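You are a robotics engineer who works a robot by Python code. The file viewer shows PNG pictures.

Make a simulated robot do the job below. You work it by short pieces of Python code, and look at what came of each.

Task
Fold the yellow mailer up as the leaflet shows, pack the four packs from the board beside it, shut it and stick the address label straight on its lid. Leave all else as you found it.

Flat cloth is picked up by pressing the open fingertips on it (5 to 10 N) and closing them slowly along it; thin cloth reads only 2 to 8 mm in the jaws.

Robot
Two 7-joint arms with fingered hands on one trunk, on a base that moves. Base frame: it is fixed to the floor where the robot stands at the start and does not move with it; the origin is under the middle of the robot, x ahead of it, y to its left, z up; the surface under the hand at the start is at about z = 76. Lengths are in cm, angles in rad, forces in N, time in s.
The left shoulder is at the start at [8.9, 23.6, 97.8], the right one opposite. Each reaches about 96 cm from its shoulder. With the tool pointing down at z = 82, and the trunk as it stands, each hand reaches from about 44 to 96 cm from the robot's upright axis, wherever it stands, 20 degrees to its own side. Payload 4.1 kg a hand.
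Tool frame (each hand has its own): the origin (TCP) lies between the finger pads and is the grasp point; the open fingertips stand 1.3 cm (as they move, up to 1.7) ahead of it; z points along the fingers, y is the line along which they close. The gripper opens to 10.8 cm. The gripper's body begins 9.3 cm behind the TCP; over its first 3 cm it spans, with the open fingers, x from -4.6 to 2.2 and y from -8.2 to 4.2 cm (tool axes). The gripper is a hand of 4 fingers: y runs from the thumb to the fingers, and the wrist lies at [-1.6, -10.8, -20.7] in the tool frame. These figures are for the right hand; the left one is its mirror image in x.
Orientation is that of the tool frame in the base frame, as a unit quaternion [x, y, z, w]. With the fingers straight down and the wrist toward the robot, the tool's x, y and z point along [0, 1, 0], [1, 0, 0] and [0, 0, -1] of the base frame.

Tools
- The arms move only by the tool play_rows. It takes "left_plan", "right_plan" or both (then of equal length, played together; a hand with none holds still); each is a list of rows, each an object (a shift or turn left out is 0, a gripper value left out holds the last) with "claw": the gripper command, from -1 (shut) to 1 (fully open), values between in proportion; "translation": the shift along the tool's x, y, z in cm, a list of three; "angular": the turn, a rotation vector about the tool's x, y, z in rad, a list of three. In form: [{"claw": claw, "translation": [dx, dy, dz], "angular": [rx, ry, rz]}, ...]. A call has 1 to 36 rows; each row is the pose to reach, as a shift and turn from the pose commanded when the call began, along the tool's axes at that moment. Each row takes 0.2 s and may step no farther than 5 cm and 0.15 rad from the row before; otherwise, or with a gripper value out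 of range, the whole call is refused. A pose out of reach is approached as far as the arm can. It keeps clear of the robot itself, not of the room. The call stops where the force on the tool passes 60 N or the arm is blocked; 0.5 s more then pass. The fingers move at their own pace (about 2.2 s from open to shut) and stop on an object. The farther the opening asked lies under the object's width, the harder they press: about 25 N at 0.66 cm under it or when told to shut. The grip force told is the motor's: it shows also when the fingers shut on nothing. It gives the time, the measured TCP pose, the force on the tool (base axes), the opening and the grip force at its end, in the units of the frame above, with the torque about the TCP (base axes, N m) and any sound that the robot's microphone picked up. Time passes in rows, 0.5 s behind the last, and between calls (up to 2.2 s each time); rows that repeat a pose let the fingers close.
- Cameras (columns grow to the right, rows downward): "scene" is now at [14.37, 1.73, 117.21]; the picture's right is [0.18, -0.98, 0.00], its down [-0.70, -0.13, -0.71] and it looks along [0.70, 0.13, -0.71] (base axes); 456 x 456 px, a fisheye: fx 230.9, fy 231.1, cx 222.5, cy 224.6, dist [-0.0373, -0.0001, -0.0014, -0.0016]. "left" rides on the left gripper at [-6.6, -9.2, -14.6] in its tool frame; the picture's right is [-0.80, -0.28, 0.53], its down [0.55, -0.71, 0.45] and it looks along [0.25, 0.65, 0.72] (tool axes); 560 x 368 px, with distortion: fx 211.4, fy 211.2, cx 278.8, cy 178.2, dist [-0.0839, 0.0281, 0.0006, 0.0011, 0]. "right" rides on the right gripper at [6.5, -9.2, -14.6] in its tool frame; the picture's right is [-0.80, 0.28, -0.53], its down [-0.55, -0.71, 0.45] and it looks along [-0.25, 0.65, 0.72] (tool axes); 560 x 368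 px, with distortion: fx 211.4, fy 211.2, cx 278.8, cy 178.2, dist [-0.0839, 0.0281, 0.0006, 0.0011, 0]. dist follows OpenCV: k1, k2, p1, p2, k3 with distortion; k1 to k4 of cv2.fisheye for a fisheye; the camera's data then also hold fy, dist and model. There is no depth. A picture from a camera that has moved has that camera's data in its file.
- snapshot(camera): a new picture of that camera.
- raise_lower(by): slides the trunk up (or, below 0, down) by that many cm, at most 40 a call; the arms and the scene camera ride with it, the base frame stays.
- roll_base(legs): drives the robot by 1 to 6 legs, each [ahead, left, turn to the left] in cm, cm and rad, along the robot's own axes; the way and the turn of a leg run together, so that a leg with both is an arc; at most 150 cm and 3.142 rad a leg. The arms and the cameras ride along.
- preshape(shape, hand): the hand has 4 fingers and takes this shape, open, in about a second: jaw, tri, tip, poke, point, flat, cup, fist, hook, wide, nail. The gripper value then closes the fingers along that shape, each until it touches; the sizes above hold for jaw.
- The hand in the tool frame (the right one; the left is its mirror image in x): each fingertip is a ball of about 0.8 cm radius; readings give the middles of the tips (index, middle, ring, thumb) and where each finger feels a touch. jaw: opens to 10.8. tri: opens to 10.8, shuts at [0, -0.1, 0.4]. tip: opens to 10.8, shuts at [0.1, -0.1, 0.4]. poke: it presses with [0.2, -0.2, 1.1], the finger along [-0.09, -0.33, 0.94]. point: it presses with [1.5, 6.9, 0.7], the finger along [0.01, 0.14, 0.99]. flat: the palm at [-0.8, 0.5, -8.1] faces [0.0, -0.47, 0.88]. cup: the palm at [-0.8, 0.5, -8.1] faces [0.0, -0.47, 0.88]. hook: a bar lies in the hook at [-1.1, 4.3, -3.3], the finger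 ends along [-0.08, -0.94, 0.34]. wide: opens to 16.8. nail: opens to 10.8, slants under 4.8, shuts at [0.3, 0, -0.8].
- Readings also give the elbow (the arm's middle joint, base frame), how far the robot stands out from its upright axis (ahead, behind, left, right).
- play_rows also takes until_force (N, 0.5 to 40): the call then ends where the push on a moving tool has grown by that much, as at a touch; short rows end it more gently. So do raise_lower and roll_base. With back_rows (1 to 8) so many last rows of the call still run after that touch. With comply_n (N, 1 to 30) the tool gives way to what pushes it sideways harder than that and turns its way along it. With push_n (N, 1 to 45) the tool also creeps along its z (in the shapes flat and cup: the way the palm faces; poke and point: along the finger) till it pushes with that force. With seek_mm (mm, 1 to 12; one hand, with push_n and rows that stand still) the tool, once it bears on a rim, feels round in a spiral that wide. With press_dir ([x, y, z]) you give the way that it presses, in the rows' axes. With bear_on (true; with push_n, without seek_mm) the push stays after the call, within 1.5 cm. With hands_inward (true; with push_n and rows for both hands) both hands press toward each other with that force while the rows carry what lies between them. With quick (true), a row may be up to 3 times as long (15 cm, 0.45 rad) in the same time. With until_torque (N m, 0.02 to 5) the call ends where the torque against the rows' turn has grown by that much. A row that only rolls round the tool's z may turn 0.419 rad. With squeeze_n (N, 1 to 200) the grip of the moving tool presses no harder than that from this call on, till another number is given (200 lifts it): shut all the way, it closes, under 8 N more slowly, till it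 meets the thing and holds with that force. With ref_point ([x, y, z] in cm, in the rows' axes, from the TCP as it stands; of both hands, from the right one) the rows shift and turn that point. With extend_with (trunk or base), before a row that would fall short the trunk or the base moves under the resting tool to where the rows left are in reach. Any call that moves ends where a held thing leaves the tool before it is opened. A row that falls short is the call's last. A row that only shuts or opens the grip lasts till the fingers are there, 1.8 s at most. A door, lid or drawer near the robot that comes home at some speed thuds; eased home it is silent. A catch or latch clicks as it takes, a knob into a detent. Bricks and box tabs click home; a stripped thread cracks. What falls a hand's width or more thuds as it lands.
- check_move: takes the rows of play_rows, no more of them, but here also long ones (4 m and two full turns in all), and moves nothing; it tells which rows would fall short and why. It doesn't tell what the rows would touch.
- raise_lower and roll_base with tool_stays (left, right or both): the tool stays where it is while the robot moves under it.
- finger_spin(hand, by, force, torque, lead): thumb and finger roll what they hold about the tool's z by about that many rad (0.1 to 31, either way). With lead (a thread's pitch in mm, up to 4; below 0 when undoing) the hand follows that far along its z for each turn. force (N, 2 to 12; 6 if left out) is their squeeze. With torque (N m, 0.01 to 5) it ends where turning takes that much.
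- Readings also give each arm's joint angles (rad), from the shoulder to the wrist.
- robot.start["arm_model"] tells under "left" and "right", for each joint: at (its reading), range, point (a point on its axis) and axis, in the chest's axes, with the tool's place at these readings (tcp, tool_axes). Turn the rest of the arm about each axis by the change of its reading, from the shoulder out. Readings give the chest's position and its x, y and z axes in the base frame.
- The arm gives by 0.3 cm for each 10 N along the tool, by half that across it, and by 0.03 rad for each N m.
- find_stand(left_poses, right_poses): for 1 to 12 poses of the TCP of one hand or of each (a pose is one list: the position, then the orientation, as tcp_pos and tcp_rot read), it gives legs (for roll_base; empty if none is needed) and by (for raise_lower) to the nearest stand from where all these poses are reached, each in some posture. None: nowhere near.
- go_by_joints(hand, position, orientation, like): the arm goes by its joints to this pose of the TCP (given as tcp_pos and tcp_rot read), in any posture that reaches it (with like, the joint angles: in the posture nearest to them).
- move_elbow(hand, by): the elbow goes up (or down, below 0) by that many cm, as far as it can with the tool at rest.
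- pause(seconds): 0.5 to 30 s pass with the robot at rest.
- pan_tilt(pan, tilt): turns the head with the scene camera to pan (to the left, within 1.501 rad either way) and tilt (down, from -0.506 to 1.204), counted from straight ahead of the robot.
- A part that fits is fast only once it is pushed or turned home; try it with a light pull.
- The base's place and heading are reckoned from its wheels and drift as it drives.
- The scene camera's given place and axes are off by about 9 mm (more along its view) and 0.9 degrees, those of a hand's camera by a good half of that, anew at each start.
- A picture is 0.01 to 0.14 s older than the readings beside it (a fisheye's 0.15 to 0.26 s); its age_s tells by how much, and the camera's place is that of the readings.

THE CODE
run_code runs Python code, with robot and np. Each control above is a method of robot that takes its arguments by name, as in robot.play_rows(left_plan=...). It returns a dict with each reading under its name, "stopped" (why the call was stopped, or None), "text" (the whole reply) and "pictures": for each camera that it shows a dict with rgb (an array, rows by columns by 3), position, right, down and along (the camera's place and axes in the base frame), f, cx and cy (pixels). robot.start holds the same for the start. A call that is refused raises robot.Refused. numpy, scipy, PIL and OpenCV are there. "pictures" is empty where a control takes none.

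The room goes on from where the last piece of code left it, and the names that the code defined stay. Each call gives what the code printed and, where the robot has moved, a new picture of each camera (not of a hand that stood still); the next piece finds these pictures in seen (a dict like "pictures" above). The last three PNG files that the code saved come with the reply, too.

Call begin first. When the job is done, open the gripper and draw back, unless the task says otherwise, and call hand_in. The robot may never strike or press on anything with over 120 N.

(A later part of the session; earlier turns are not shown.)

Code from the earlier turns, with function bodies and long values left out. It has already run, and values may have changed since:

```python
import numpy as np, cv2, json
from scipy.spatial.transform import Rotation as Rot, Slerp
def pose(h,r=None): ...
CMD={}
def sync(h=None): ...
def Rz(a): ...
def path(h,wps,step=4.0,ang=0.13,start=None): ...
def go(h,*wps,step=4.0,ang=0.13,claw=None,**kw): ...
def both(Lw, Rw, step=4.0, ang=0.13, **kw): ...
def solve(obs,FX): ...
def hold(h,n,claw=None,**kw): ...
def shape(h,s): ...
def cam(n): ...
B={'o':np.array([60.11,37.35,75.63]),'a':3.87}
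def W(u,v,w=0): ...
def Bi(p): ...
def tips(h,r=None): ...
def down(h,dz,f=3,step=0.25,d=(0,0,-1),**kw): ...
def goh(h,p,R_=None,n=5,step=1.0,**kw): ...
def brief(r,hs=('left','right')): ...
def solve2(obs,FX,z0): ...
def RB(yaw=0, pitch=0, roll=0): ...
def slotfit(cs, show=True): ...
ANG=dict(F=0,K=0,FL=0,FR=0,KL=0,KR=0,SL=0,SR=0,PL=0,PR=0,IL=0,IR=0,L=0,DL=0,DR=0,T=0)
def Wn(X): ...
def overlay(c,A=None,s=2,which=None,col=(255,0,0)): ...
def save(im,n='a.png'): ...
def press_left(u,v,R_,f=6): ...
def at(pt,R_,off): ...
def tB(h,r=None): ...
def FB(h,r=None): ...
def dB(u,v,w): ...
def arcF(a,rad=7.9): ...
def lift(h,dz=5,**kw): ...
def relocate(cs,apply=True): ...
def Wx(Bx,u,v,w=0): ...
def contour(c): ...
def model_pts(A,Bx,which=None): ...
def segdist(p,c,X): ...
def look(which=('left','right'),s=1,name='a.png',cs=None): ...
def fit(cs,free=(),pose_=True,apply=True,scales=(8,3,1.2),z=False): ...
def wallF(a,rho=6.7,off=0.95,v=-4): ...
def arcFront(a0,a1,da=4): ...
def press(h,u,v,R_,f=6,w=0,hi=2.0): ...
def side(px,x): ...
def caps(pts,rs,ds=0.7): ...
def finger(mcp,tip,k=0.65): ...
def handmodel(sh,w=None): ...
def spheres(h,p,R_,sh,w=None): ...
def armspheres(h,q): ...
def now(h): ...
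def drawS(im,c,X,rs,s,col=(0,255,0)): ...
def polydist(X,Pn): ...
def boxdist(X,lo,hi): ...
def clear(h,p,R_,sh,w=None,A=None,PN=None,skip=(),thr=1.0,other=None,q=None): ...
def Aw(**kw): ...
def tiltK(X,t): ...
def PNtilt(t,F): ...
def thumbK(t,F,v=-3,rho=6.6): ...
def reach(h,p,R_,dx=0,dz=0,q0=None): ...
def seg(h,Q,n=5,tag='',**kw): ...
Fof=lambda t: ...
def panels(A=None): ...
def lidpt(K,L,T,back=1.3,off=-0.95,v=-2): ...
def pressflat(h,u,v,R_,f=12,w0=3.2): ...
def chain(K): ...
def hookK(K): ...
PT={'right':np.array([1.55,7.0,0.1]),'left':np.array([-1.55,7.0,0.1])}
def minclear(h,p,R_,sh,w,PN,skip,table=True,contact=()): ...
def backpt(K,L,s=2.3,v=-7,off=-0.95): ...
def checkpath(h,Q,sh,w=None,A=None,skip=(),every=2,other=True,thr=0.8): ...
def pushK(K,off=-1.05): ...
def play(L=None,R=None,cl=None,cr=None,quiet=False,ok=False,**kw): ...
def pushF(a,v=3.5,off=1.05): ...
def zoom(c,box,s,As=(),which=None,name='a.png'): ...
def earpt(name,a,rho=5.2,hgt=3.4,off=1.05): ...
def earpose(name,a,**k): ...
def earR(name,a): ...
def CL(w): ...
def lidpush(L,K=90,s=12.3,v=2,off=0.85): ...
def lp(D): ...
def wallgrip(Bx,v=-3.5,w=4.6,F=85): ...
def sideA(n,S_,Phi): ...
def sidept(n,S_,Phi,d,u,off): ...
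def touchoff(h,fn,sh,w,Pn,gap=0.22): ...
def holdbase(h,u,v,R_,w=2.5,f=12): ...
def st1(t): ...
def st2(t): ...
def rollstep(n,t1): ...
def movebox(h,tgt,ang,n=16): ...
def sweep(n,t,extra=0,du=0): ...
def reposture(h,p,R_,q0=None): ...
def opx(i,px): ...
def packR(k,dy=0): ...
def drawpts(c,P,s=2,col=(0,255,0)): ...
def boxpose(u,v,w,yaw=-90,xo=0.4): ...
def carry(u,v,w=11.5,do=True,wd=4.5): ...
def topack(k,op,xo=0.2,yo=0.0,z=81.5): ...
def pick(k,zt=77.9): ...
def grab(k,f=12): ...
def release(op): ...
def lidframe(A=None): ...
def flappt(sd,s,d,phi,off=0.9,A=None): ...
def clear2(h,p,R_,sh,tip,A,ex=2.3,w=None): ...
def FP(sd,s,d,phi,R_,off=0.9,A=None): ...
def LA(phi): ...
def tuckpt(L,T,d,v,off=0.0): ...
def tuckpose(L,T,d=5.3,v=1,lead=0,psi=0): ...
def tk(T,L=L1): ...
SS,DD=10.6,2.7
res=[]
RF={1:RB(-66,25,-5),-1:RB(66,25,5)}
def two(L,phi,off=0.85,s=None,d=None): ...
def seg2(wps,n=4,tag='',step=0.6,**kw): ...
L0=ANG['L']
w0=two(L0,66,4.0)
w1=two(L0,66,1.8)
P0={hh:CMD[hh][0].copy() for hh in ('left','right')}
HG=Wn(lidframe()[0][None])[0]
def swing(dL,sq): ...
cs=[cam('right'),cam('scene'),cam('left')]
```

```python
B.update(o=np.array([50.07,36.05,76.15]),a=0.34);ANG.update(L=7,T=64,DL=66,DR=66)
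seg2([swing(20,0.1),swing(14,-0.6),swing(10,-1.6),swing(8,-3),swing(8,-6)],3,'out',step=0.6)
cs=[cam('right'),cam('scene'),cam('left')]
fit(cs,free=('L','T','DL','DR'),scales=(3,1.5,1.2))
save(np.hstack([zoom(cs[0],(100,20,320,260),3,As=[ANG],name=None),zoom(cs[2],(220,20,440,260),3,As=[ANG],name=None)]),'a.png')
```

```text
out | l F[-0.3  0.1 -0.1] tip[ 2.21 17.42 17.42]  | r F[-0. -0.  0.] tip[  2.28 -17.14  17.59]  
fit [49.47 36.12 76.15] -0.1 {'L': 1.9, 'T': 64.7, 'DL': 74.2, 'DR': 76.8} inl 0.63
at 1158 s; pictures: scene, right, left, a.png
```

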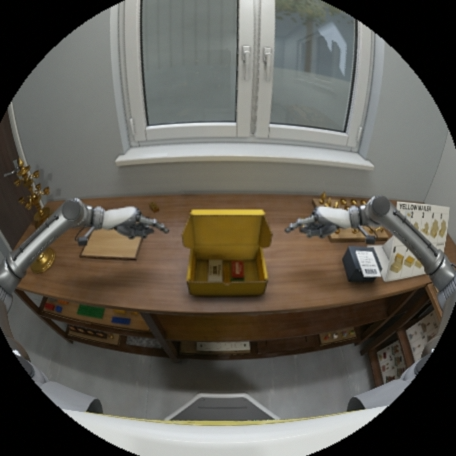

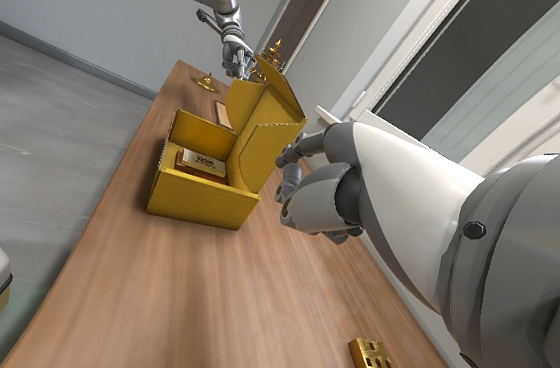

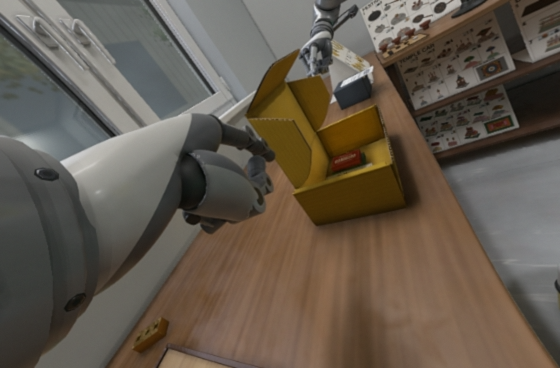

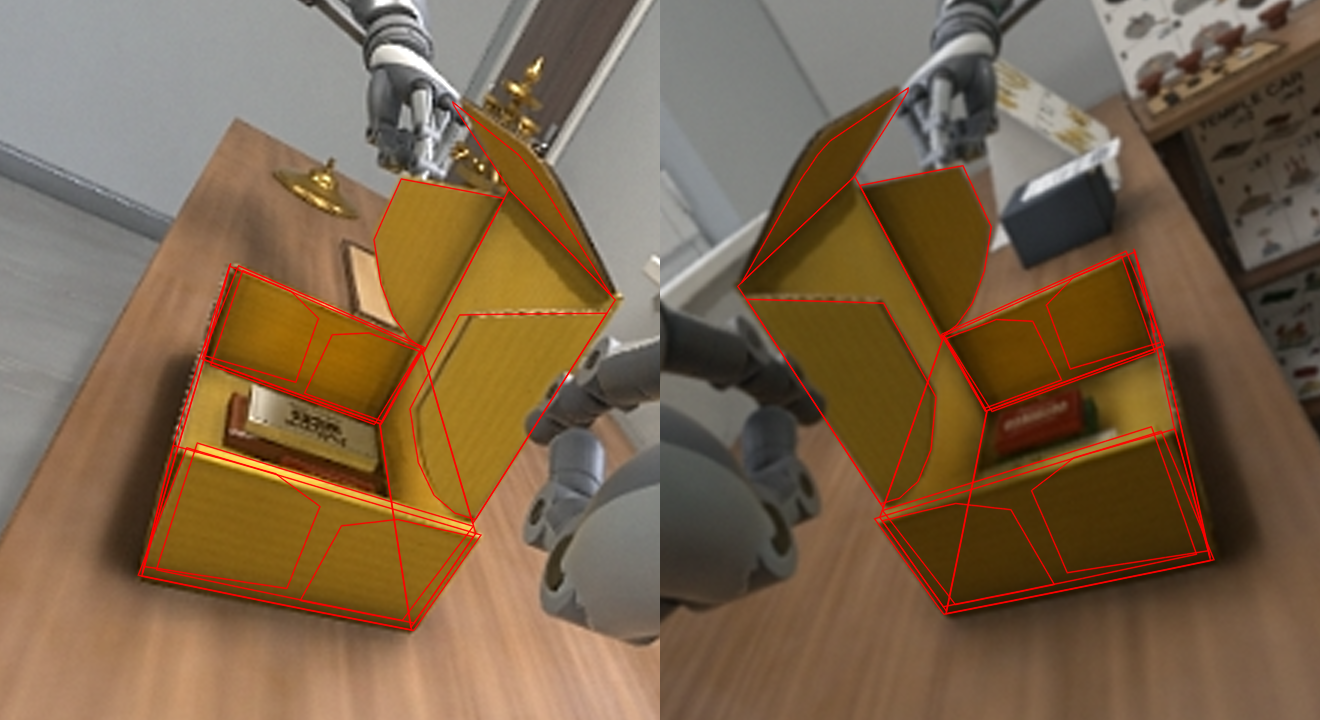

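```python
def corner(L,T=63,dT=3.3,vf=5.0,ts=10.0,td=4.0,phi=95,psi=0,up=0,out=0):
    A=Aw(L=L);Hh,es,n=lidframe(A);t=np.radians(T)
    et=es*np.cos(t)+n*np.sin(t);mt=es*np.sin(t)-n*np.cos(t)
    Af=Hh+13.9*es+dT*et+(0.95+up)*mt+[0,vf,0]
    Bt=Hh+ts*es+td*n+[0,10.2+td*np.cos(np.radians(phi))+1.0+out,0]
    y=Af-Bt;ln=np.linalg.norm(y);y/=ln
    x=-et-(-et@y)*y;x/=np.linalg.norm(x);z=np.cross(x,y)
    R_=Rz(B['a'])*Rot.from_matrix(np.c_[x,y,z])*Rot.from_rotvec([0,np.radians(psi),0])
    p=Wn(((Af+Bt)/2)[None])[0]-R_.apply([0.1,0,0.33])
    return p,R_,ln-1.6
for vf in (5,3.5):
  for psi in (0,15,-15):
    q=None
    for L in (2,30,65):
        p,R_,w=corner(L,vf=vf,psi=psi);q,e,el=reach('left',p,R_,q0=q)
        print(vf,psi,L,round(w,1),q,e,el,clear('left',p,R_,'jaw',w,A=Aw(L=L,T=63,DL=95,DR=95),skip=(),thr=1.0,q=q))
```

```text
5 0 2 7.1 [ 0.7  0.5 -0.1  1.5  2.  -1.4 -0.7] 0.0 [27. 75. 93.] {'L': '0.8 tip', 'T': '-0.0 tip', 'DL': '0.2 ttip'}
5 0 30 7.1 [ 0.5  0.5 -0.1  1.8  2.  -1.3 -1.1] 0.0 [20. 78. 88.] {'L': '0.8 tip', 'T': '-0.0 tip', 'DL': '0.2 ttip'}
5 0 65 7.1 [ 0.3  0.5 -0.2  2.   1.8 -1.2 -1.7] 0.0 [11. 79. 84.] {'L': '0.8 tip', 'T': '-0.0 tip', 'FL': '-0.1 ttip', 'SL': '-0.1 ttip', 'IL': '-0.2 ttip', 'DL': '0.2 ttip'}
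5 15 2 7.1 [ 0.6  0.5 -0.1  1.7  1.9 -1.2 -0.7] 0.0 [23. 77. 90.] {'T': '-0.2 tip', 'DL': '0.3 ttip'}
5 15 30 7.1 [ 0.4  0.5 -0.1  2.   1.8 -1.2 -1.1] 0.0 [15. 78. 85.] {'T': '-0.2 tip', 'DL': '0.3 ttip'}
5 15 65 7.1 [ 0.1  0.4 -0.1  2.1  1.8 -1.2 -1.9] 0.0 [ 6. 75. 80.] {'T': '-0.2 tip', 'FL': '-0.1 ttip', 'SL': '-0.2 ttip', 'IL': '-0.2 ttip', 'DL': '0.3 ttip'}
5 -15 2 7.1 [ 0.9  0.4 -0.2  1.2  2.2 -1.7 -0.7] 0.0 [30. 72. 96.] {'L': '0.4 tip', 'T': '0.1 tip', 'DL': '0.2 ttip'}
5 -15 30 7.1 [ 0.7  0.5 -0.2  1.6  2.1 -1.5 -1. ] 0.0 [25. 77. 92.] {'L': '0.4 tip', 'T': '0.1 tip', 'DL': '0.2 ttip'}
5 -15 65 7.1 [ 0.4  0.6 -0.3  2.   1.9 -1.3 -1.5] 0.0 [17. 81. 89.] {'L': '0.4 tip', 'T': '0.1 tip', 'FL': '-0.1 ttip', 'SL': '-0.1 ttip', 'IL': '-0.2 ttip', 'DL': '0.2 ttip'}
3.5 0 2 8.2 [ 0.8  0.5 -0.2  1.5  2.  -1.4 -0.7] 0.0 [28. 75. 95.] {'L': '0.8 tip', 'T': '-0.0 tip', 'DL': '0.2 ttip'}
3.5 0 30 8.2 [ 0.6  0.6 -0.2  1.9  1.9 -1.3 -1. ] 0.0 [21. 79. 90.] {'L': '0.8 tip', 'T': '-0.0 tip', 'DL': '0.2 ttip'}
3.5 0 65 8.2 [ 0.3  0.6 -0.3  2.1  1.7 -1.1 -1.6] 0.0 [12. 81. 85.] {'L': '0.8 tip', 'T': '-0.0 tip', 'FL': '-0.1 ttip', 'SL': '-0.1 ttip', 'IL': '-0.2 ttip', 'DL': '0.2 ttip'}
3.5 15 2 8.2 [ 0.7  0.6 -0.2  1.7  1.9 -1.2 -0.7] 0.0 [25. 78. 93.] {'T': '-0.2 tip', 'DL': '0.2 ttip'}
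3.5 15 30 8.2 [ 0.4  0.6 -0.2  2.1  1.7 -1.1 -1. ] 0.0 [17. 80. 88.] {'T': '-0.2 tip', 'DL': '0.2 ttip'}
3.5 15 65 8.2 [ 0.1  0.5 -0.2  2.2  1.6 -1.  -1.8] 0.0 [ 6. 78. 82.] {'T': '-0.2 tip', 'FL': '-0.1 ttip', 'SL': '-0.1 ttip', 'IL': '-0.2 ttip', 'DL': '0.2 ttip'}
3.5 -15 2 8.2 [ 0.9  0.5 -0.3  1.2  2.2 -1.7 -0.7] 0.0 [31. 72. 98.] {'L': '0.3 tip', 'T': '0.0 tip', 'DL': '0.2 ttip'}
3.5 -15 30 8.2 [ 0.7  0.6 -0.3  1.7  2.1 -1.4 -0.9] 0.0 [25. 78. 93.] {'L': '0.3 tip', 'T': '0.0 tip', 'DL': '0.2 ttip'}
3.5 -15 65 8.2 [ 0.5  0.7 -0.4  2.   1.8 -1.2 -1.4] 0.0 [17. 83. 90.] {'L': '0.3 tip', 'T': '0.0 tip', 'FL': '-0.1 ttip', 'SL': '-0.1 ttip', 'IL': '-0.2 ttip', 'DL': '0.2 ttip'}
at 1158 s; pictures: none, as the robot has not moved
```

```python
CK=dict(vf=4.5,ts=10.5,td=3.8,phi=94,T=ANG['T']-1.5)
def CG(L,up=0,out=0):
    p,R_,w=corner(L,**CK);Hh,es,n=lidframe(Aw(L=L))
    return (p+Rz(B['a']).apply(es*up+[0,out,0]),R_)
wc=corner(2,**CK)[2];print(wc)
def RP(L,phi=94,out=0):
    p,R_=FP(-1,10.5,3.8,phi,RF[-1],1.0,Aw(L=L));return (p+dB(0,-out,0),R_)
L0=ANG['L'];sync()
go('left',(CMD['left'][0]+[0,6,3],),quiet=True)
shape('left','jaw');sync('left');hold('left',5,claw=CL(wc),quiet=True)
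Q=path('left',[CG(L0,4,10),CG(L0,1.0,3.5)],step=2,ang=0.1)
if checkpath('left',Q,'jaw',wc,thr=0.5)==0:
    play(L=Q,quiet=True)
    seg2([[CG(L0,1.0,3.0),RP(L0,out=3.0)]],3,'pre',step=1)
    print(Bi(tips('left')).round(2))
    seg2([[CG(L0,0.8,1.5),RP(L0,out=1.5)],[CG(L0,0.6,0.0),RP(L0)]],4,'in',step=0.3)
    print(Bi(tips('left')).round(2))
    ANG.update(DL=93,DR=93)
    cs=[cam('right'),cam('scene'),cam('left')]
    fit(cs,free=('L','DL','DR'),scales=(3,1.5,1.2))
    save(zoom(cs[1],(165,190,295,300),8,As=[ANG],name=None),'a.png')
```

```text
7.114439856236345
checked 11 rows; q [ 0.8  0.6 -0.2  1.4  2.1 -1.4 -0.7] elbow [28. 78. 97.]
pre | l F[-0.2 -0.1  0.1] tip[ 2.94  7.53 25.12]  | r F[ 0.  -0.   0.2] tip[  2.61 -14.22  18.14]  
[[ 2.94  7.53 25.12]
 [ 4.8   7.29 24.52]
 [ 6.54  7.28 24.3 ]
 [ 3.2  13.83 19.11]]
in | l F[-0.1  1.5  0.9] tip[ 3.04  4.76 24.55] I[ 2.8  4.8 23.9] T[ 3.3 10.4 18.5] | r F[-0.1 -0.9 -0.6] tip[  2.57 -11.11  18.11] I[  2.3 -10.2  17.9] 
[[ 3.04  4.76 24.55]
 [ 4.9   4.53 23.95]
 [ 6.64  4.52 23.73]
 [ 3.37 11.17 18.45]]
fit [49.49 36.44 76.15] -0.11 {'L': 0.4, 'DL': 72.9, 'DR': 94.5} inl 0.58
at 1170 s; pictures: scene, right, left, a.png
```

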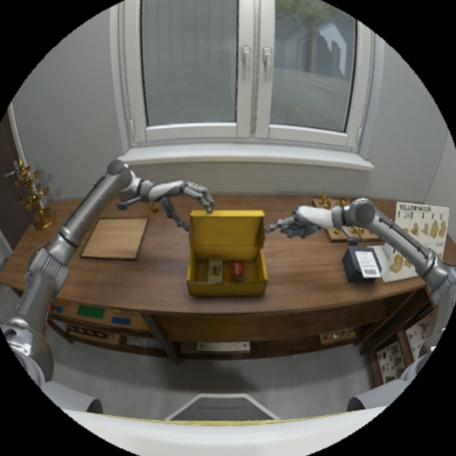

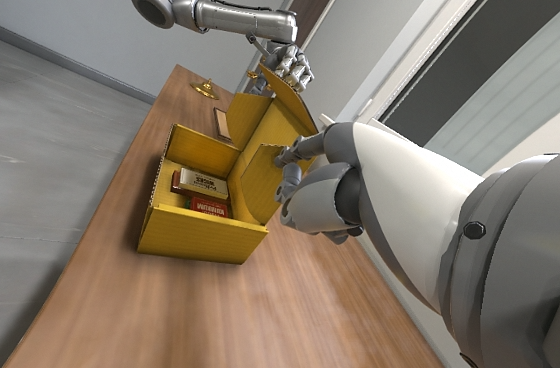

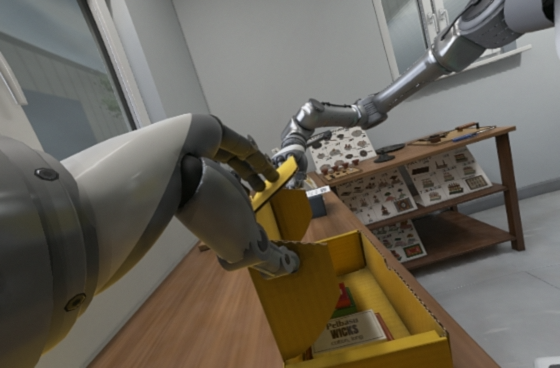

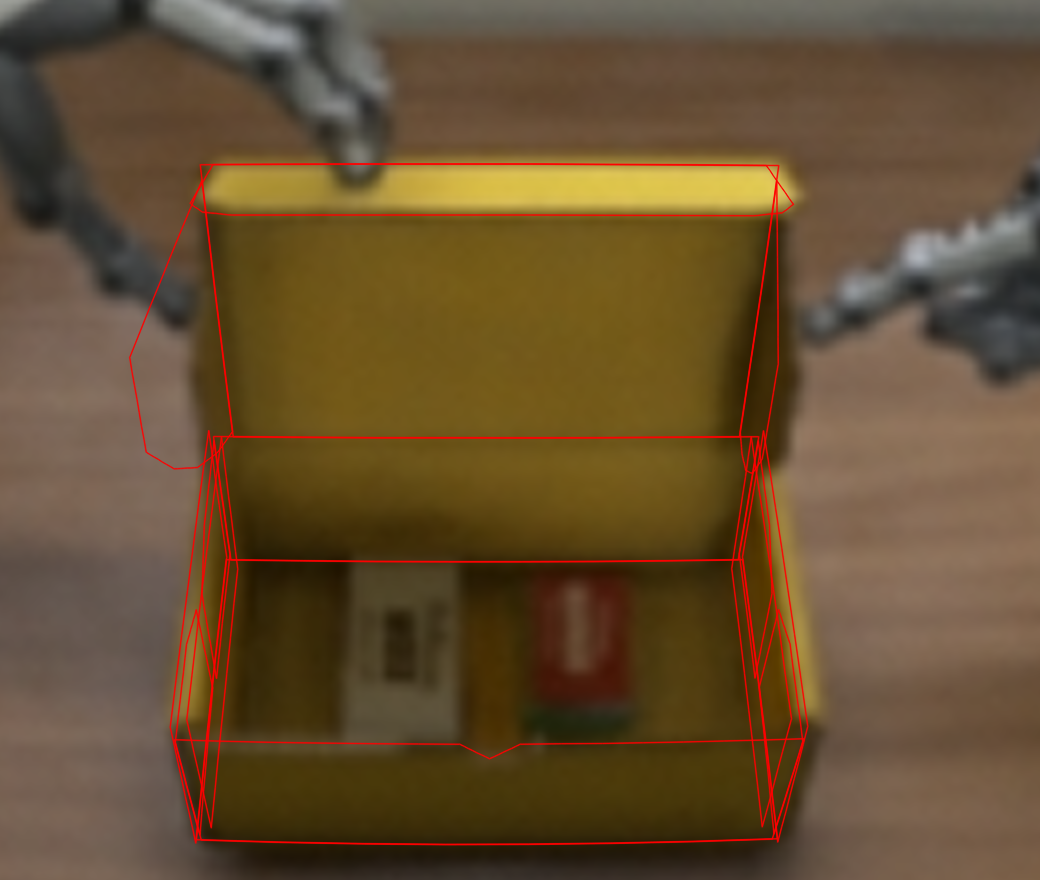

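```python
B.update(o=np.array([49.47,36.12,76.15]),a=-0.1);ANG.update(L=L0,DL=94,DR=94)
def st(L): return [CG(L,0.45,-0.45),RP(L,out=-0.25)]
seg2([st(L0)],3,'sq',step=0.3)
seg2([st(L) for L in np.arange(L0+2,17,2)],4,'16')
seg2([st(L) for L in np.arange(18,31,2)],4,'30')
print(Bi(tips('left')).round(2))
ANG['L']=28
cs=[cam('right'),cam('scene'),cam('left')]
save(np.hstack([zoom(cs[0],(100,60,320,280),3,As=[ANG],name=None),zoom(cs[2],(220,100,460,320),3,name=None)]),'a.png')
save(zoom(cs[1],(165,200,295,310),8,name=None),'b.png')
```

```text
sq | l F[-0.2  1.6  0.8] tip[ 3.01  4.32 24.55] I[ 2.7  4.4 23.9] T[ 3.3 10.  18.5] | r F[ 0.4 -1.   0.3] tip[  2.56 -11.02  18.2 ] I[  2.2 -10.2  17.9] 
16 | l F[0.2 0.7 1.2] tip[-1.12  4.35 23.03] M[ 0.3  3.9 22.1] T[ 0.7  9.6 17.4] | r F[-0.3 -1.2  0.5] tip[  0.36 -10.88  16.94] I[ 0.1 -9.9 16.7] 
30 | l F[0.5 1.2 2.2] tip[-4.54  4.28 20.52] M[-2.9  3.8 20. ] T[-1.5  9.5 15.5] | r F[-0.5 -1.1 -0.3] tip[ -1.8  -11.14  14.97] I[ -2.1 -10.2  14.8] 
[[-4.54  4.28 20.52]
 [-2.64  4.2  20.8 ]
 [-0.88  4.58 21.05]
 [-1.58 10.35 15.58]]
at 1176 s; pictures: scene, right, left, a.png, b.png
```

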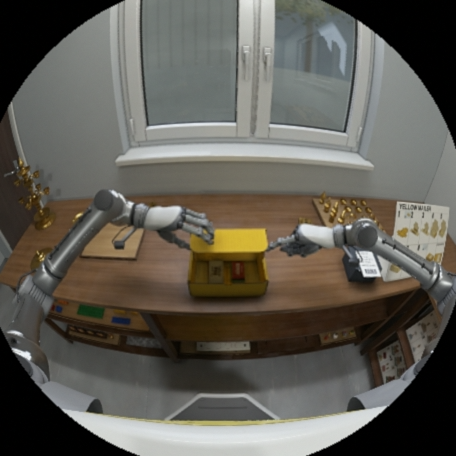

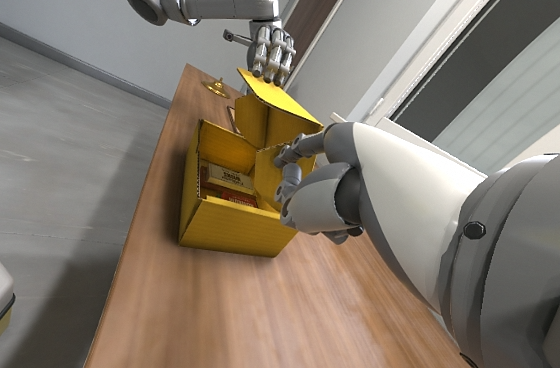

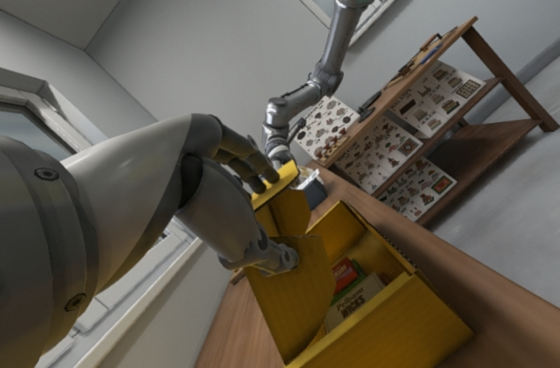

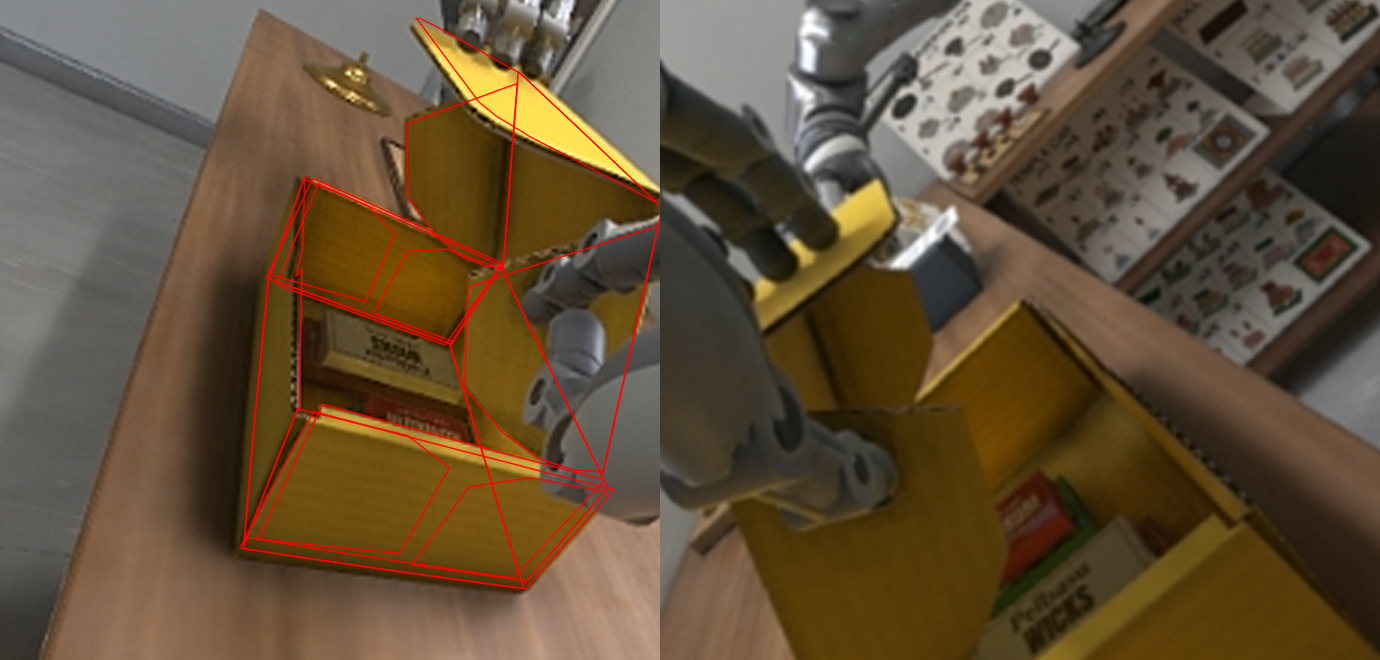

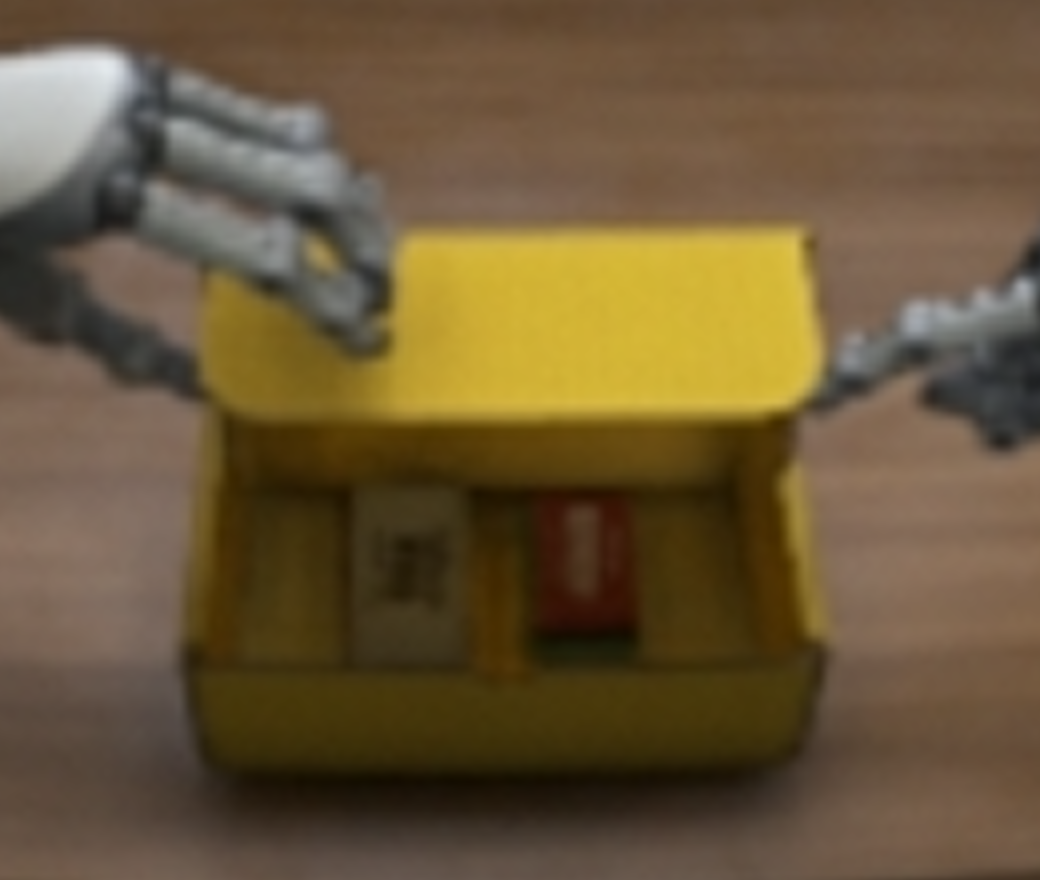

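```python
seg2([st(L) for L in np.arange(32,45,2)],4,'44')
if abs(FB('left')[2])<5:
    seg2([st(L) for L in np.arange(46,59,2)],4,'58')
print(Bi(tips('left')).round(2))
ANG['L']=56
cs=[cam('right'),cam('scene'),cam('left')]
save(np.hstack([zoom(cs[0],(100,60,320,280),3,As=[ANG],name=None),zoom(cs[2],(220,100,460,320),3,name=None)]),'a.png')
save(zoom(cs[1],(165,200,295,310),8,name=None),'b.png')
```

```text
44 | l F[-0.1  1.1  1.7] tip[-7.19  4.21 17.46] M[-5.4  3.7 17.3] T[-2.9  9.5 13.4] | r F[-0.3 -1.2  0.2] tip[ -3.25 -10.81  12.5 ] I[-3.5 -9.9 12.2] 
58 | l F[-0.4  1.5  1.9] tip[-9.25  4.24 13.59] M[-7.5  3.7 14. ] T[-4.1  9.6 10.7] | r F[-0.1 -0.9 -0.1] tip[ -4.17 -10.8    9.91] I[-4.3 -9.9  9.7] 
[[-9.25  4.24 13.59]
 [-7.7   4.14 14.72]
 [-6.27  4.5  15.77]
 [-4.29 10.31 10.66]]
at 1181 s; pictures: scene, right, left, a.png, b.png
```

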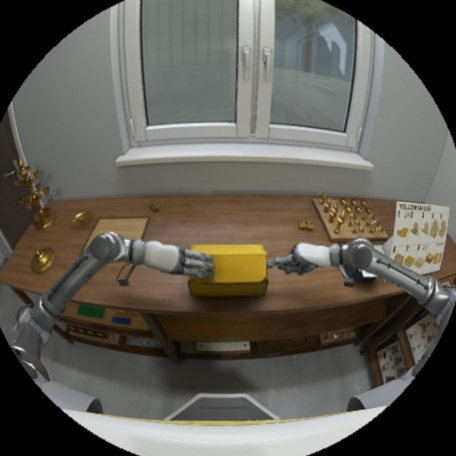

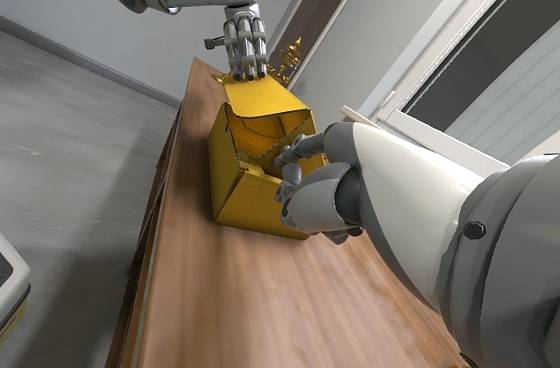

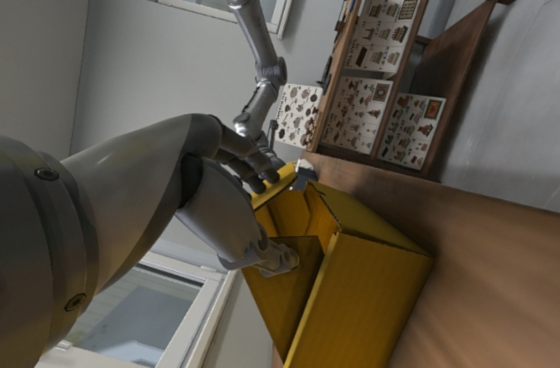

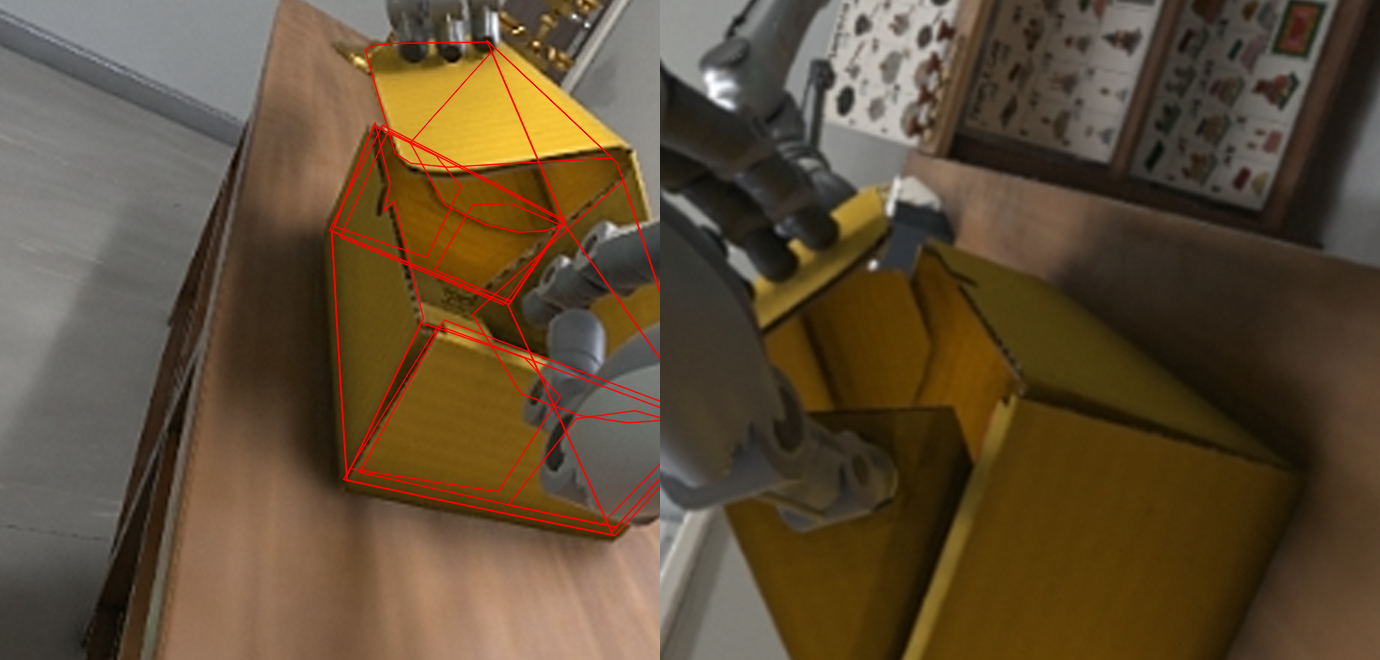

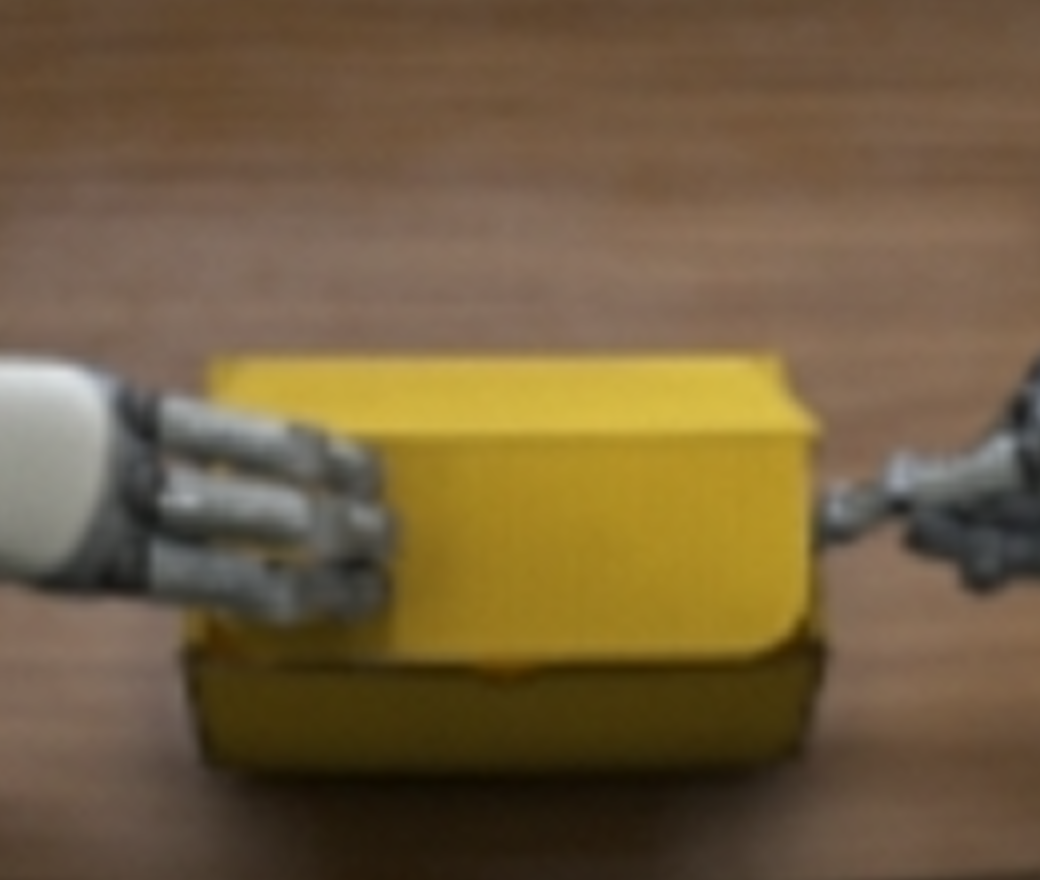

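```python
seg2([[CG(58,0.45,0.3),RP(58,out=0.6)],[CG(58,0.45,1.0),RP(58,out=2.5)]],3,'off',step=0.3)
go('right',(CMD['right'][0]+[1,-4,5],),quiet=True)
ANG.update(L=54,T=69,DL=89,DR=89)
cs=[cam('right'),cam('scene'),cam('left')]
fit(cs,free=('L','T'),scales=(3,1.5,1.2))
save(np.hstack([zoom(cs[0],(100,60,320,280),3,As=[ANG],name=None),zoom(cs[1],(175,220,285,310),7,As=[ANG],name=None)[:660] if False else zoom(cs[2],(220,140,460,360),3,As=[ANG],name=None)]),'a.png')
res=[]
for vb in (-2,-5):
 for yaw in (70,85,100):
  for pitch in (0,15,30):
    for roll in (0,15,30):
        R_=RB(yaw,pitch,roll);p=at(W(8.2,vb,5.5),R_,PT['right'])
        c=clear2('right',p,R_,'point',PT['right'],ANG,ex=1.8)
        if c[0]>0.1:
            q,e,el=reach('right',p,R_)
            if e<0.3: res.append((c,vb,yaw,pitch,roll,q,el))
for x in sorted(res,key=lambda x:-x[0][0])[:14]: print(x)
```

```text
off | l F[-0.4 -0.1  0.7] tip[-9.04  5.61 13.69] I[-8.8  5.5 13.1] | r F[-0.1  0.1 -0.2] tip[ -4.   -13.69   9.97]  
fit [49.11 36.13 76.15] 0.51 {'L': 53.4, 'T': 69.8} inl 0.68
((1.4, 'L', 'thumb'), -2, 85, 0, 30, array([ 1.2,  0.4, -0.9,  0.7,  1.9, -1.6, -0.9]), array([ 36.,   8., 105.]))
((1.3, 'K', 'thumb'), -2, 85, 15, 30, array([ 1.2,  0.3, -0.3,  0.4,  1.6, -1.7, -1.2]), array([ 36.,  13., 104.]))
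((1.2, 'SR', 'thumb'), -5, 85, 0, 30, array([ 1.2,  0.4, -0.9,  0.7,  1.9, -1.6, -0.9]), array([ 36.,   7., 105.]))
((1.2, 'SR', 'thumb'), -5, 85, 15, 30, array([ 1.2,  0.3, -0.3,  0.4,  1.6, -1.8, -1.2]), array([ 36.,  11., 104.]))
((1.0, 'L', 'fing'), -2, 100, 15, 15, array([ 1.2,  0.2, -0.4,  0.4,  1.6, -1.7, -1.5]), array([ 37.,  14., 106.]))
((1.0, 'L', 'fing'), -5, 100, 15, 15, array([ 1.2,  0.3, -0.4,  0.4,  1.6, -1.8, -1.5]), array([ 37.,  12., 106.]))
((0.9, 'L', 'fing'), -2, 100, 0, 15, array([ 1.2,  0.4, -0.9,  0.8,  1.9, -1.5, -1.1]), array([ 37.,   8., 107.]))
((0.9, 'L', 'fing'), -5, 100, 0, 15, array([ 1.2,  0.5, -0.9,  0.8,  1.9, -1.6, -1.2]), array([ 36.,   6., 107.]))
((0.8, 'L', 'thumb'), -2, 85, 0, 15, array([ 1.1,  0.6, -0.9,  1.2,  1.8, -1.3, -0.8]), array([ 34.,   0., 104.]))
((0.6, 'SR', 'thumb'), -5, 85, 0, 15, array([ 1.1,  0.6, -0.9,  1.2,  1.8, -1.4, -0.8]), array([ 33.,  -1., 104.]))
((0.5, 'SR', 'thumb'), -2, 85, 15, 15, array([ 0.9,  0.5, -0.7,  1.1,  1.8, -1.4, -1. ]), array([32.,  1., 99.]))
((0.5, 'SR', 'thumb'), -2, 85, 30, 15, array([ 0.9,  0.4, -0.4,  0.9,  1.9, -1.5, -1.2]), array([30.,  3., 96.]))
((0.5, 'L', 'fing'), -2, 100, 30, 0, array([ 0.9,  0.4, -0.4,  0.9,  1.9, -1.5, -1.5]), array([32.,  4., 97.]))
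((0.5, 'SR', 'thumb'), -5, 85, 15, 15, array([ 0.9,  0.6, -0.6,  1.1,  1.9, -1.4, -1. ]), array([31., -1., 99.]))
at 1185 s; pictures: scene, right, left, a.png
```

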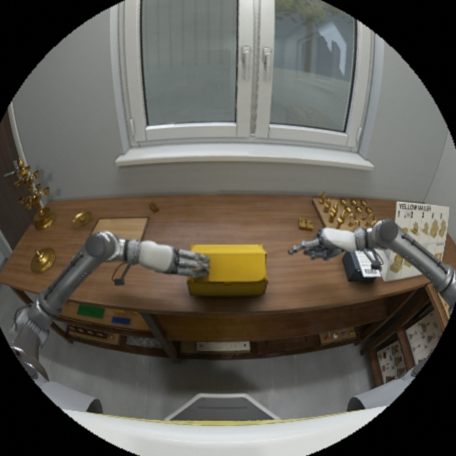

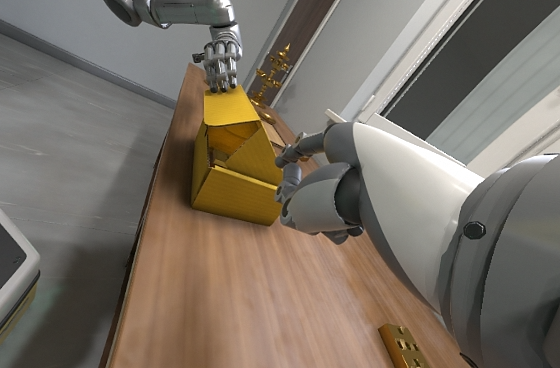

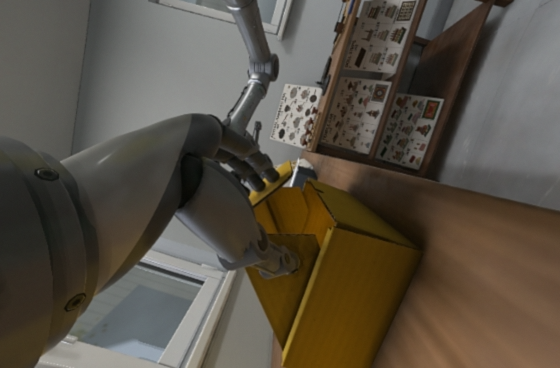

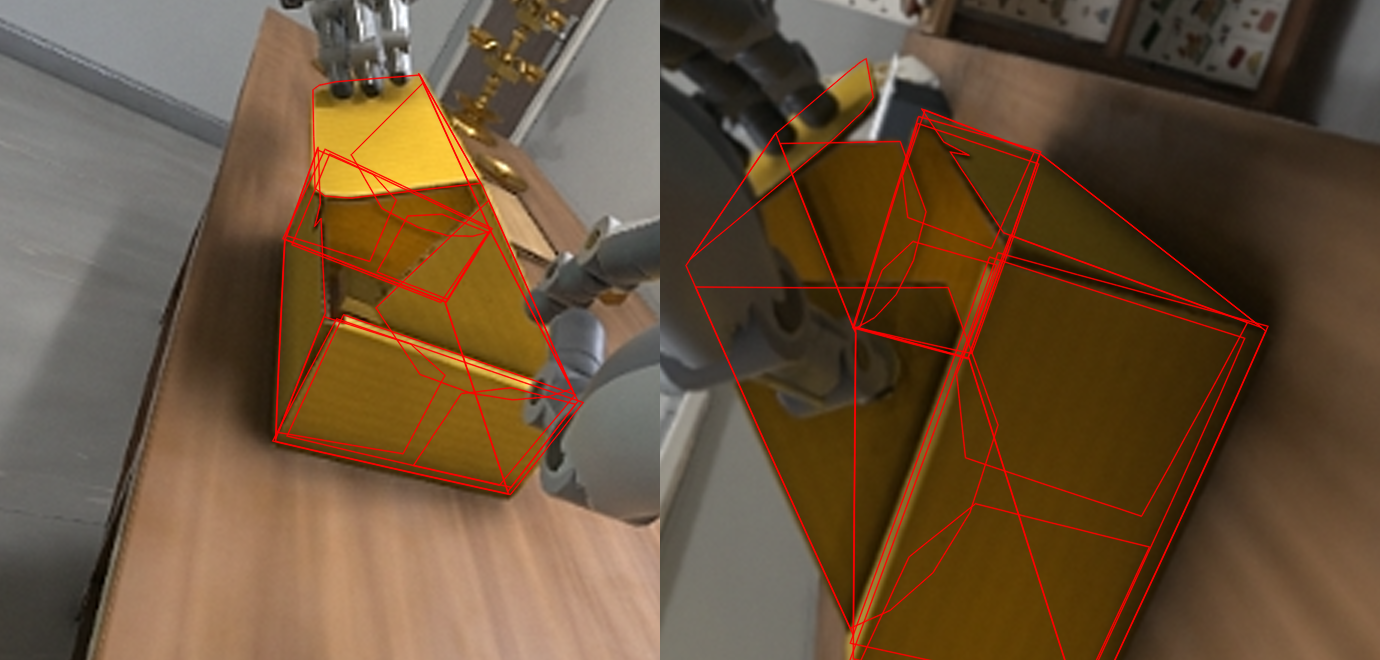

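```python
h='right';RK=RB(88,5,18)
def BK(u,v=-1.5,w=5.5): return (at(W(u,v,w),RK,PT['right']),RK)
Q=path(h,[BK(11,-16,14),BK(10.5,-1.5,9),BK(9.3)],step=2,ang=0.1)
if checkpath(h,Q,'point',thr=0.6)==0:
    play(R=Q,quiet=True)
    seg(h,path(h,[BK(8.25)],step=0.3),4,'block')
    print(Bi(tips(h)[0]))
    h='left'
    for L in (54,50,46,42):
        seg(h,path(h,[CG(L,0.6,1.6)],step=0.5),3,'back %d'%L)
    seg(h,path(h,[CG(42,3,5)],step=1),3,'away')
    ANG['L']=45
    cs=[cam('right'),cam('scene'),cam('left')]
    fit(cs,free=('L','T'),scales=(4,2,1.2))
    save(np.hstack([zoom(cs[0],(100,60,320,280),3,As=[ANG],name=None),zoom(cs[2],(220,140,460,360),3,As=[ANG],name=None)]),'a.png')
```

```text
checked 19 rows; q [ 1.1  0.5 -0.8  0.9  1.9 -1.5 -1. ] elbow [ 35.   5. 104.]
block F [-0.1 -0.4 -0.2]  | other F [-0.9  0.1  1. ]  
[ 8.29 -1.76  5.87]
back 54 F [-0.2  0.3  0.2]  | other F [-0.2 -0.2  0.1]  
back 50 F [ 0.3 -0.2  0. ]  | other F [-0.1 -0.  -0.1]  
back 46 F [-0.3 -0.2 -0.2]  | other F [ 0.1 -0.4 -0.2]  
back 42 F [-0.3  0.2  0.4]  | other F [-0.3  0.   0.2]  
away F [-0.  -0.2  0.2]  | other F [-0.4  0.2 -0.2]  
fit [49.3  35.66 76.15] 0.12 {'L': 47.3, 'T': 62.0} inl 0.72
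at 1199 s; pictures: scene, right, left, a.png
```

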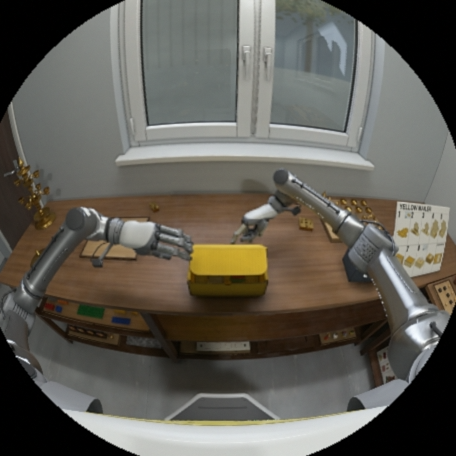

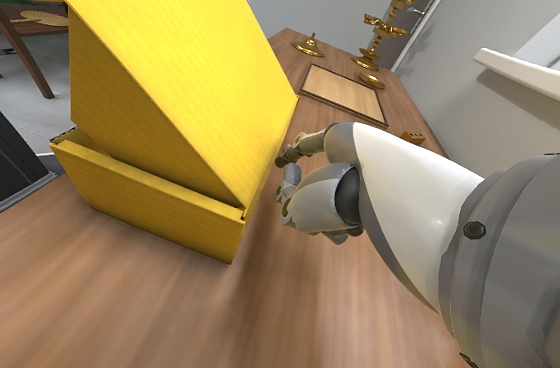

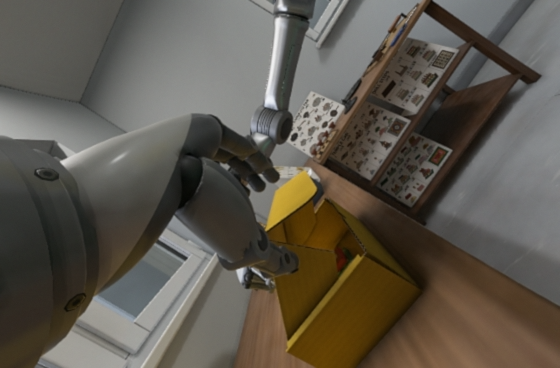

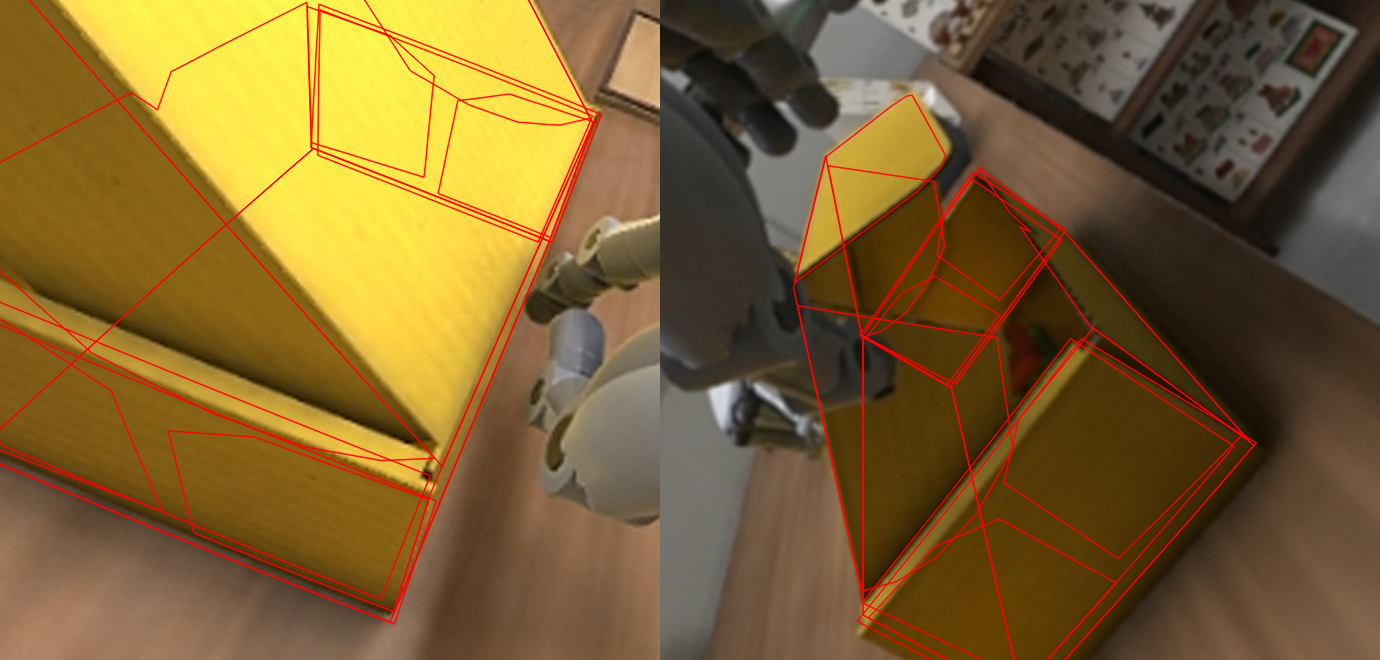

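```python
LN=7.5
def FC(L,T,dT=5.0,up=0.0,psi=0,v=0.0,toff=1.0):
    Hh,es,n=lidframe(Aw(L=L));t=np.radians(T)
    et=es*np.cos(t)+n*np.sin(t);mt=es*np.sin(t)-n*np.cos(t)
    Bt=Hh+13.9*es+dT*et+toff*mt+[0,v,0]
    dn=(Bt-Hh)@n+0.95+up
    Af=Bt-n*dn-es*np.sqrt(LN**2-dn**2)
    y=(Af-Bt)/LN;x=np.array([0,1.,0]);z=np.cross(x,y)
    R_=Rz(B['a'])*Rot.from_matrix(np.c_[x,y,z])*Rot.from_rotvec([0,np.radians(psi),0])
    p=Wn(Bt[None])[0]-R_.apply([0.4,-LN/2,0.25])
    return p,R_
for psi in (0,-15,-25):
    q=[1.0,0.7,-1.0,2.1,0.5,-1.3,1.3]
    for L,T in ((47,62),(55,75),(56,104),(65,104)):
        p,R_=FC(L,T,psi=psi);q,e,el=reach('left',p,R_,q0=q)
        print(psi,L,T,q,e,el,clear('left',p,R_,'jaw',5.9,A=Aw(L=L,T=T),thr=1.0,q=q,other=now('right')))
for L,T in ((47,62),(55,75),(56,104),(60,104),(65,104),(65,100)): print(L,T,Bi(tuckpt(L,T,7.1,0)).round(2))
```

```text
0 47 62 [ 1.6  0.7 -1.6  2.2  0.9 -1.5  2. ] 0.0 [ 37.  70. 121.] {'L': '0.0 tip', 'T': '0.2 ttip'}
0 55 75 [ 1.5  0.6 -1.7  2.3  0.5 -1.7  2.1] 0.0 [ 37.  69. 115.] {'L': '0.0 tip', 'T': '0.2 ttip'}
0 56 104 [ 1.   0.5 -1.4  2.2  0.1 -1.9  1.7] 0.0 [32. 70. 98.] {'L': '0.1 tip', 'T': '0.2 ttip'}
0 65 104 [ 0.3  0.  -0.9  2.  -0.7 -1.5  0.8] 0.0 [11. 58. 79.] {'F': '0.6 ttip', 'L': '0.1 tip', 'T': '0.2 ttip'}
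-15 47 62 [ 1.3  0.7 -1.4  2.3  0.7 -1.5  2. ] 0.0 [ 35.  76. 111.] {'L': '-0.1 tip', 'T': '0.2 ttip'}
-15 55 75 [ 1.   0.6 -1.3  2.3  0.2 -1.7  1.8] 0.0 [31. 75. 98.] {'L': '-0.1 tip', 'T': '0.2 ttip'}
-15 56 104 [ 0.5  0.2 -0.9  2.2 -0.2 -1.6  1.1] 0.0 [18. 66. 83.] {'L': '-0.1 tip', 'T': '0.2 ttip'}
-15 65 104 [ 0.3  0.2 -0.9  2.2 -0.5 -1.3  1.1] 0.0 [12. 65. 79.] {'F': '0.6 ttip', 'L': '-0.1 tip', 'T': '0.2 ttip'}
-25 47 62 [ 1.   0.7 -1.2  2.3  0.6 -1.4  1.9] 0.0 [ 31.  79. 103.] {'L': '-0.4 tip', 'T': '0.2 ttip'}
-25 55 75 [ 0.7  0.5 -1.   2.3  0.1 -1.5  1.6] 0.0 [24. 75. 90.] {'L': '-0.4 tip', 'T': '0.2 ttip'}
-25 56 104 [ 0.5  0.4 -0.9  2.2 -0.1 -1.4  1.3] 0.0 [17. 71. 83.] {'L': '-0.3 tip', 'T': '0.2 ttip'}
-25 65 104 [ 0.3  0.3 -0.9  2.2 -0.4 -1.2  1.2] 0.0 [12. 70. 81.] {'F': '0.6 ttip', 'L': '-0.3 tip', 'T': '0.2 ttip'}
47 62 [-9.8   0.   14.83]
55 75 [-9.73  0.   11.07]
56 104 [-6.85  0.    8.78]
60 104 [-6.88  0.    7.8 ]
65 104 [-6.84  0.    6.58]
65 100 [-7.32 -0.    6.69]
at 1199 s; pictures: none, as the robot has not moved
```

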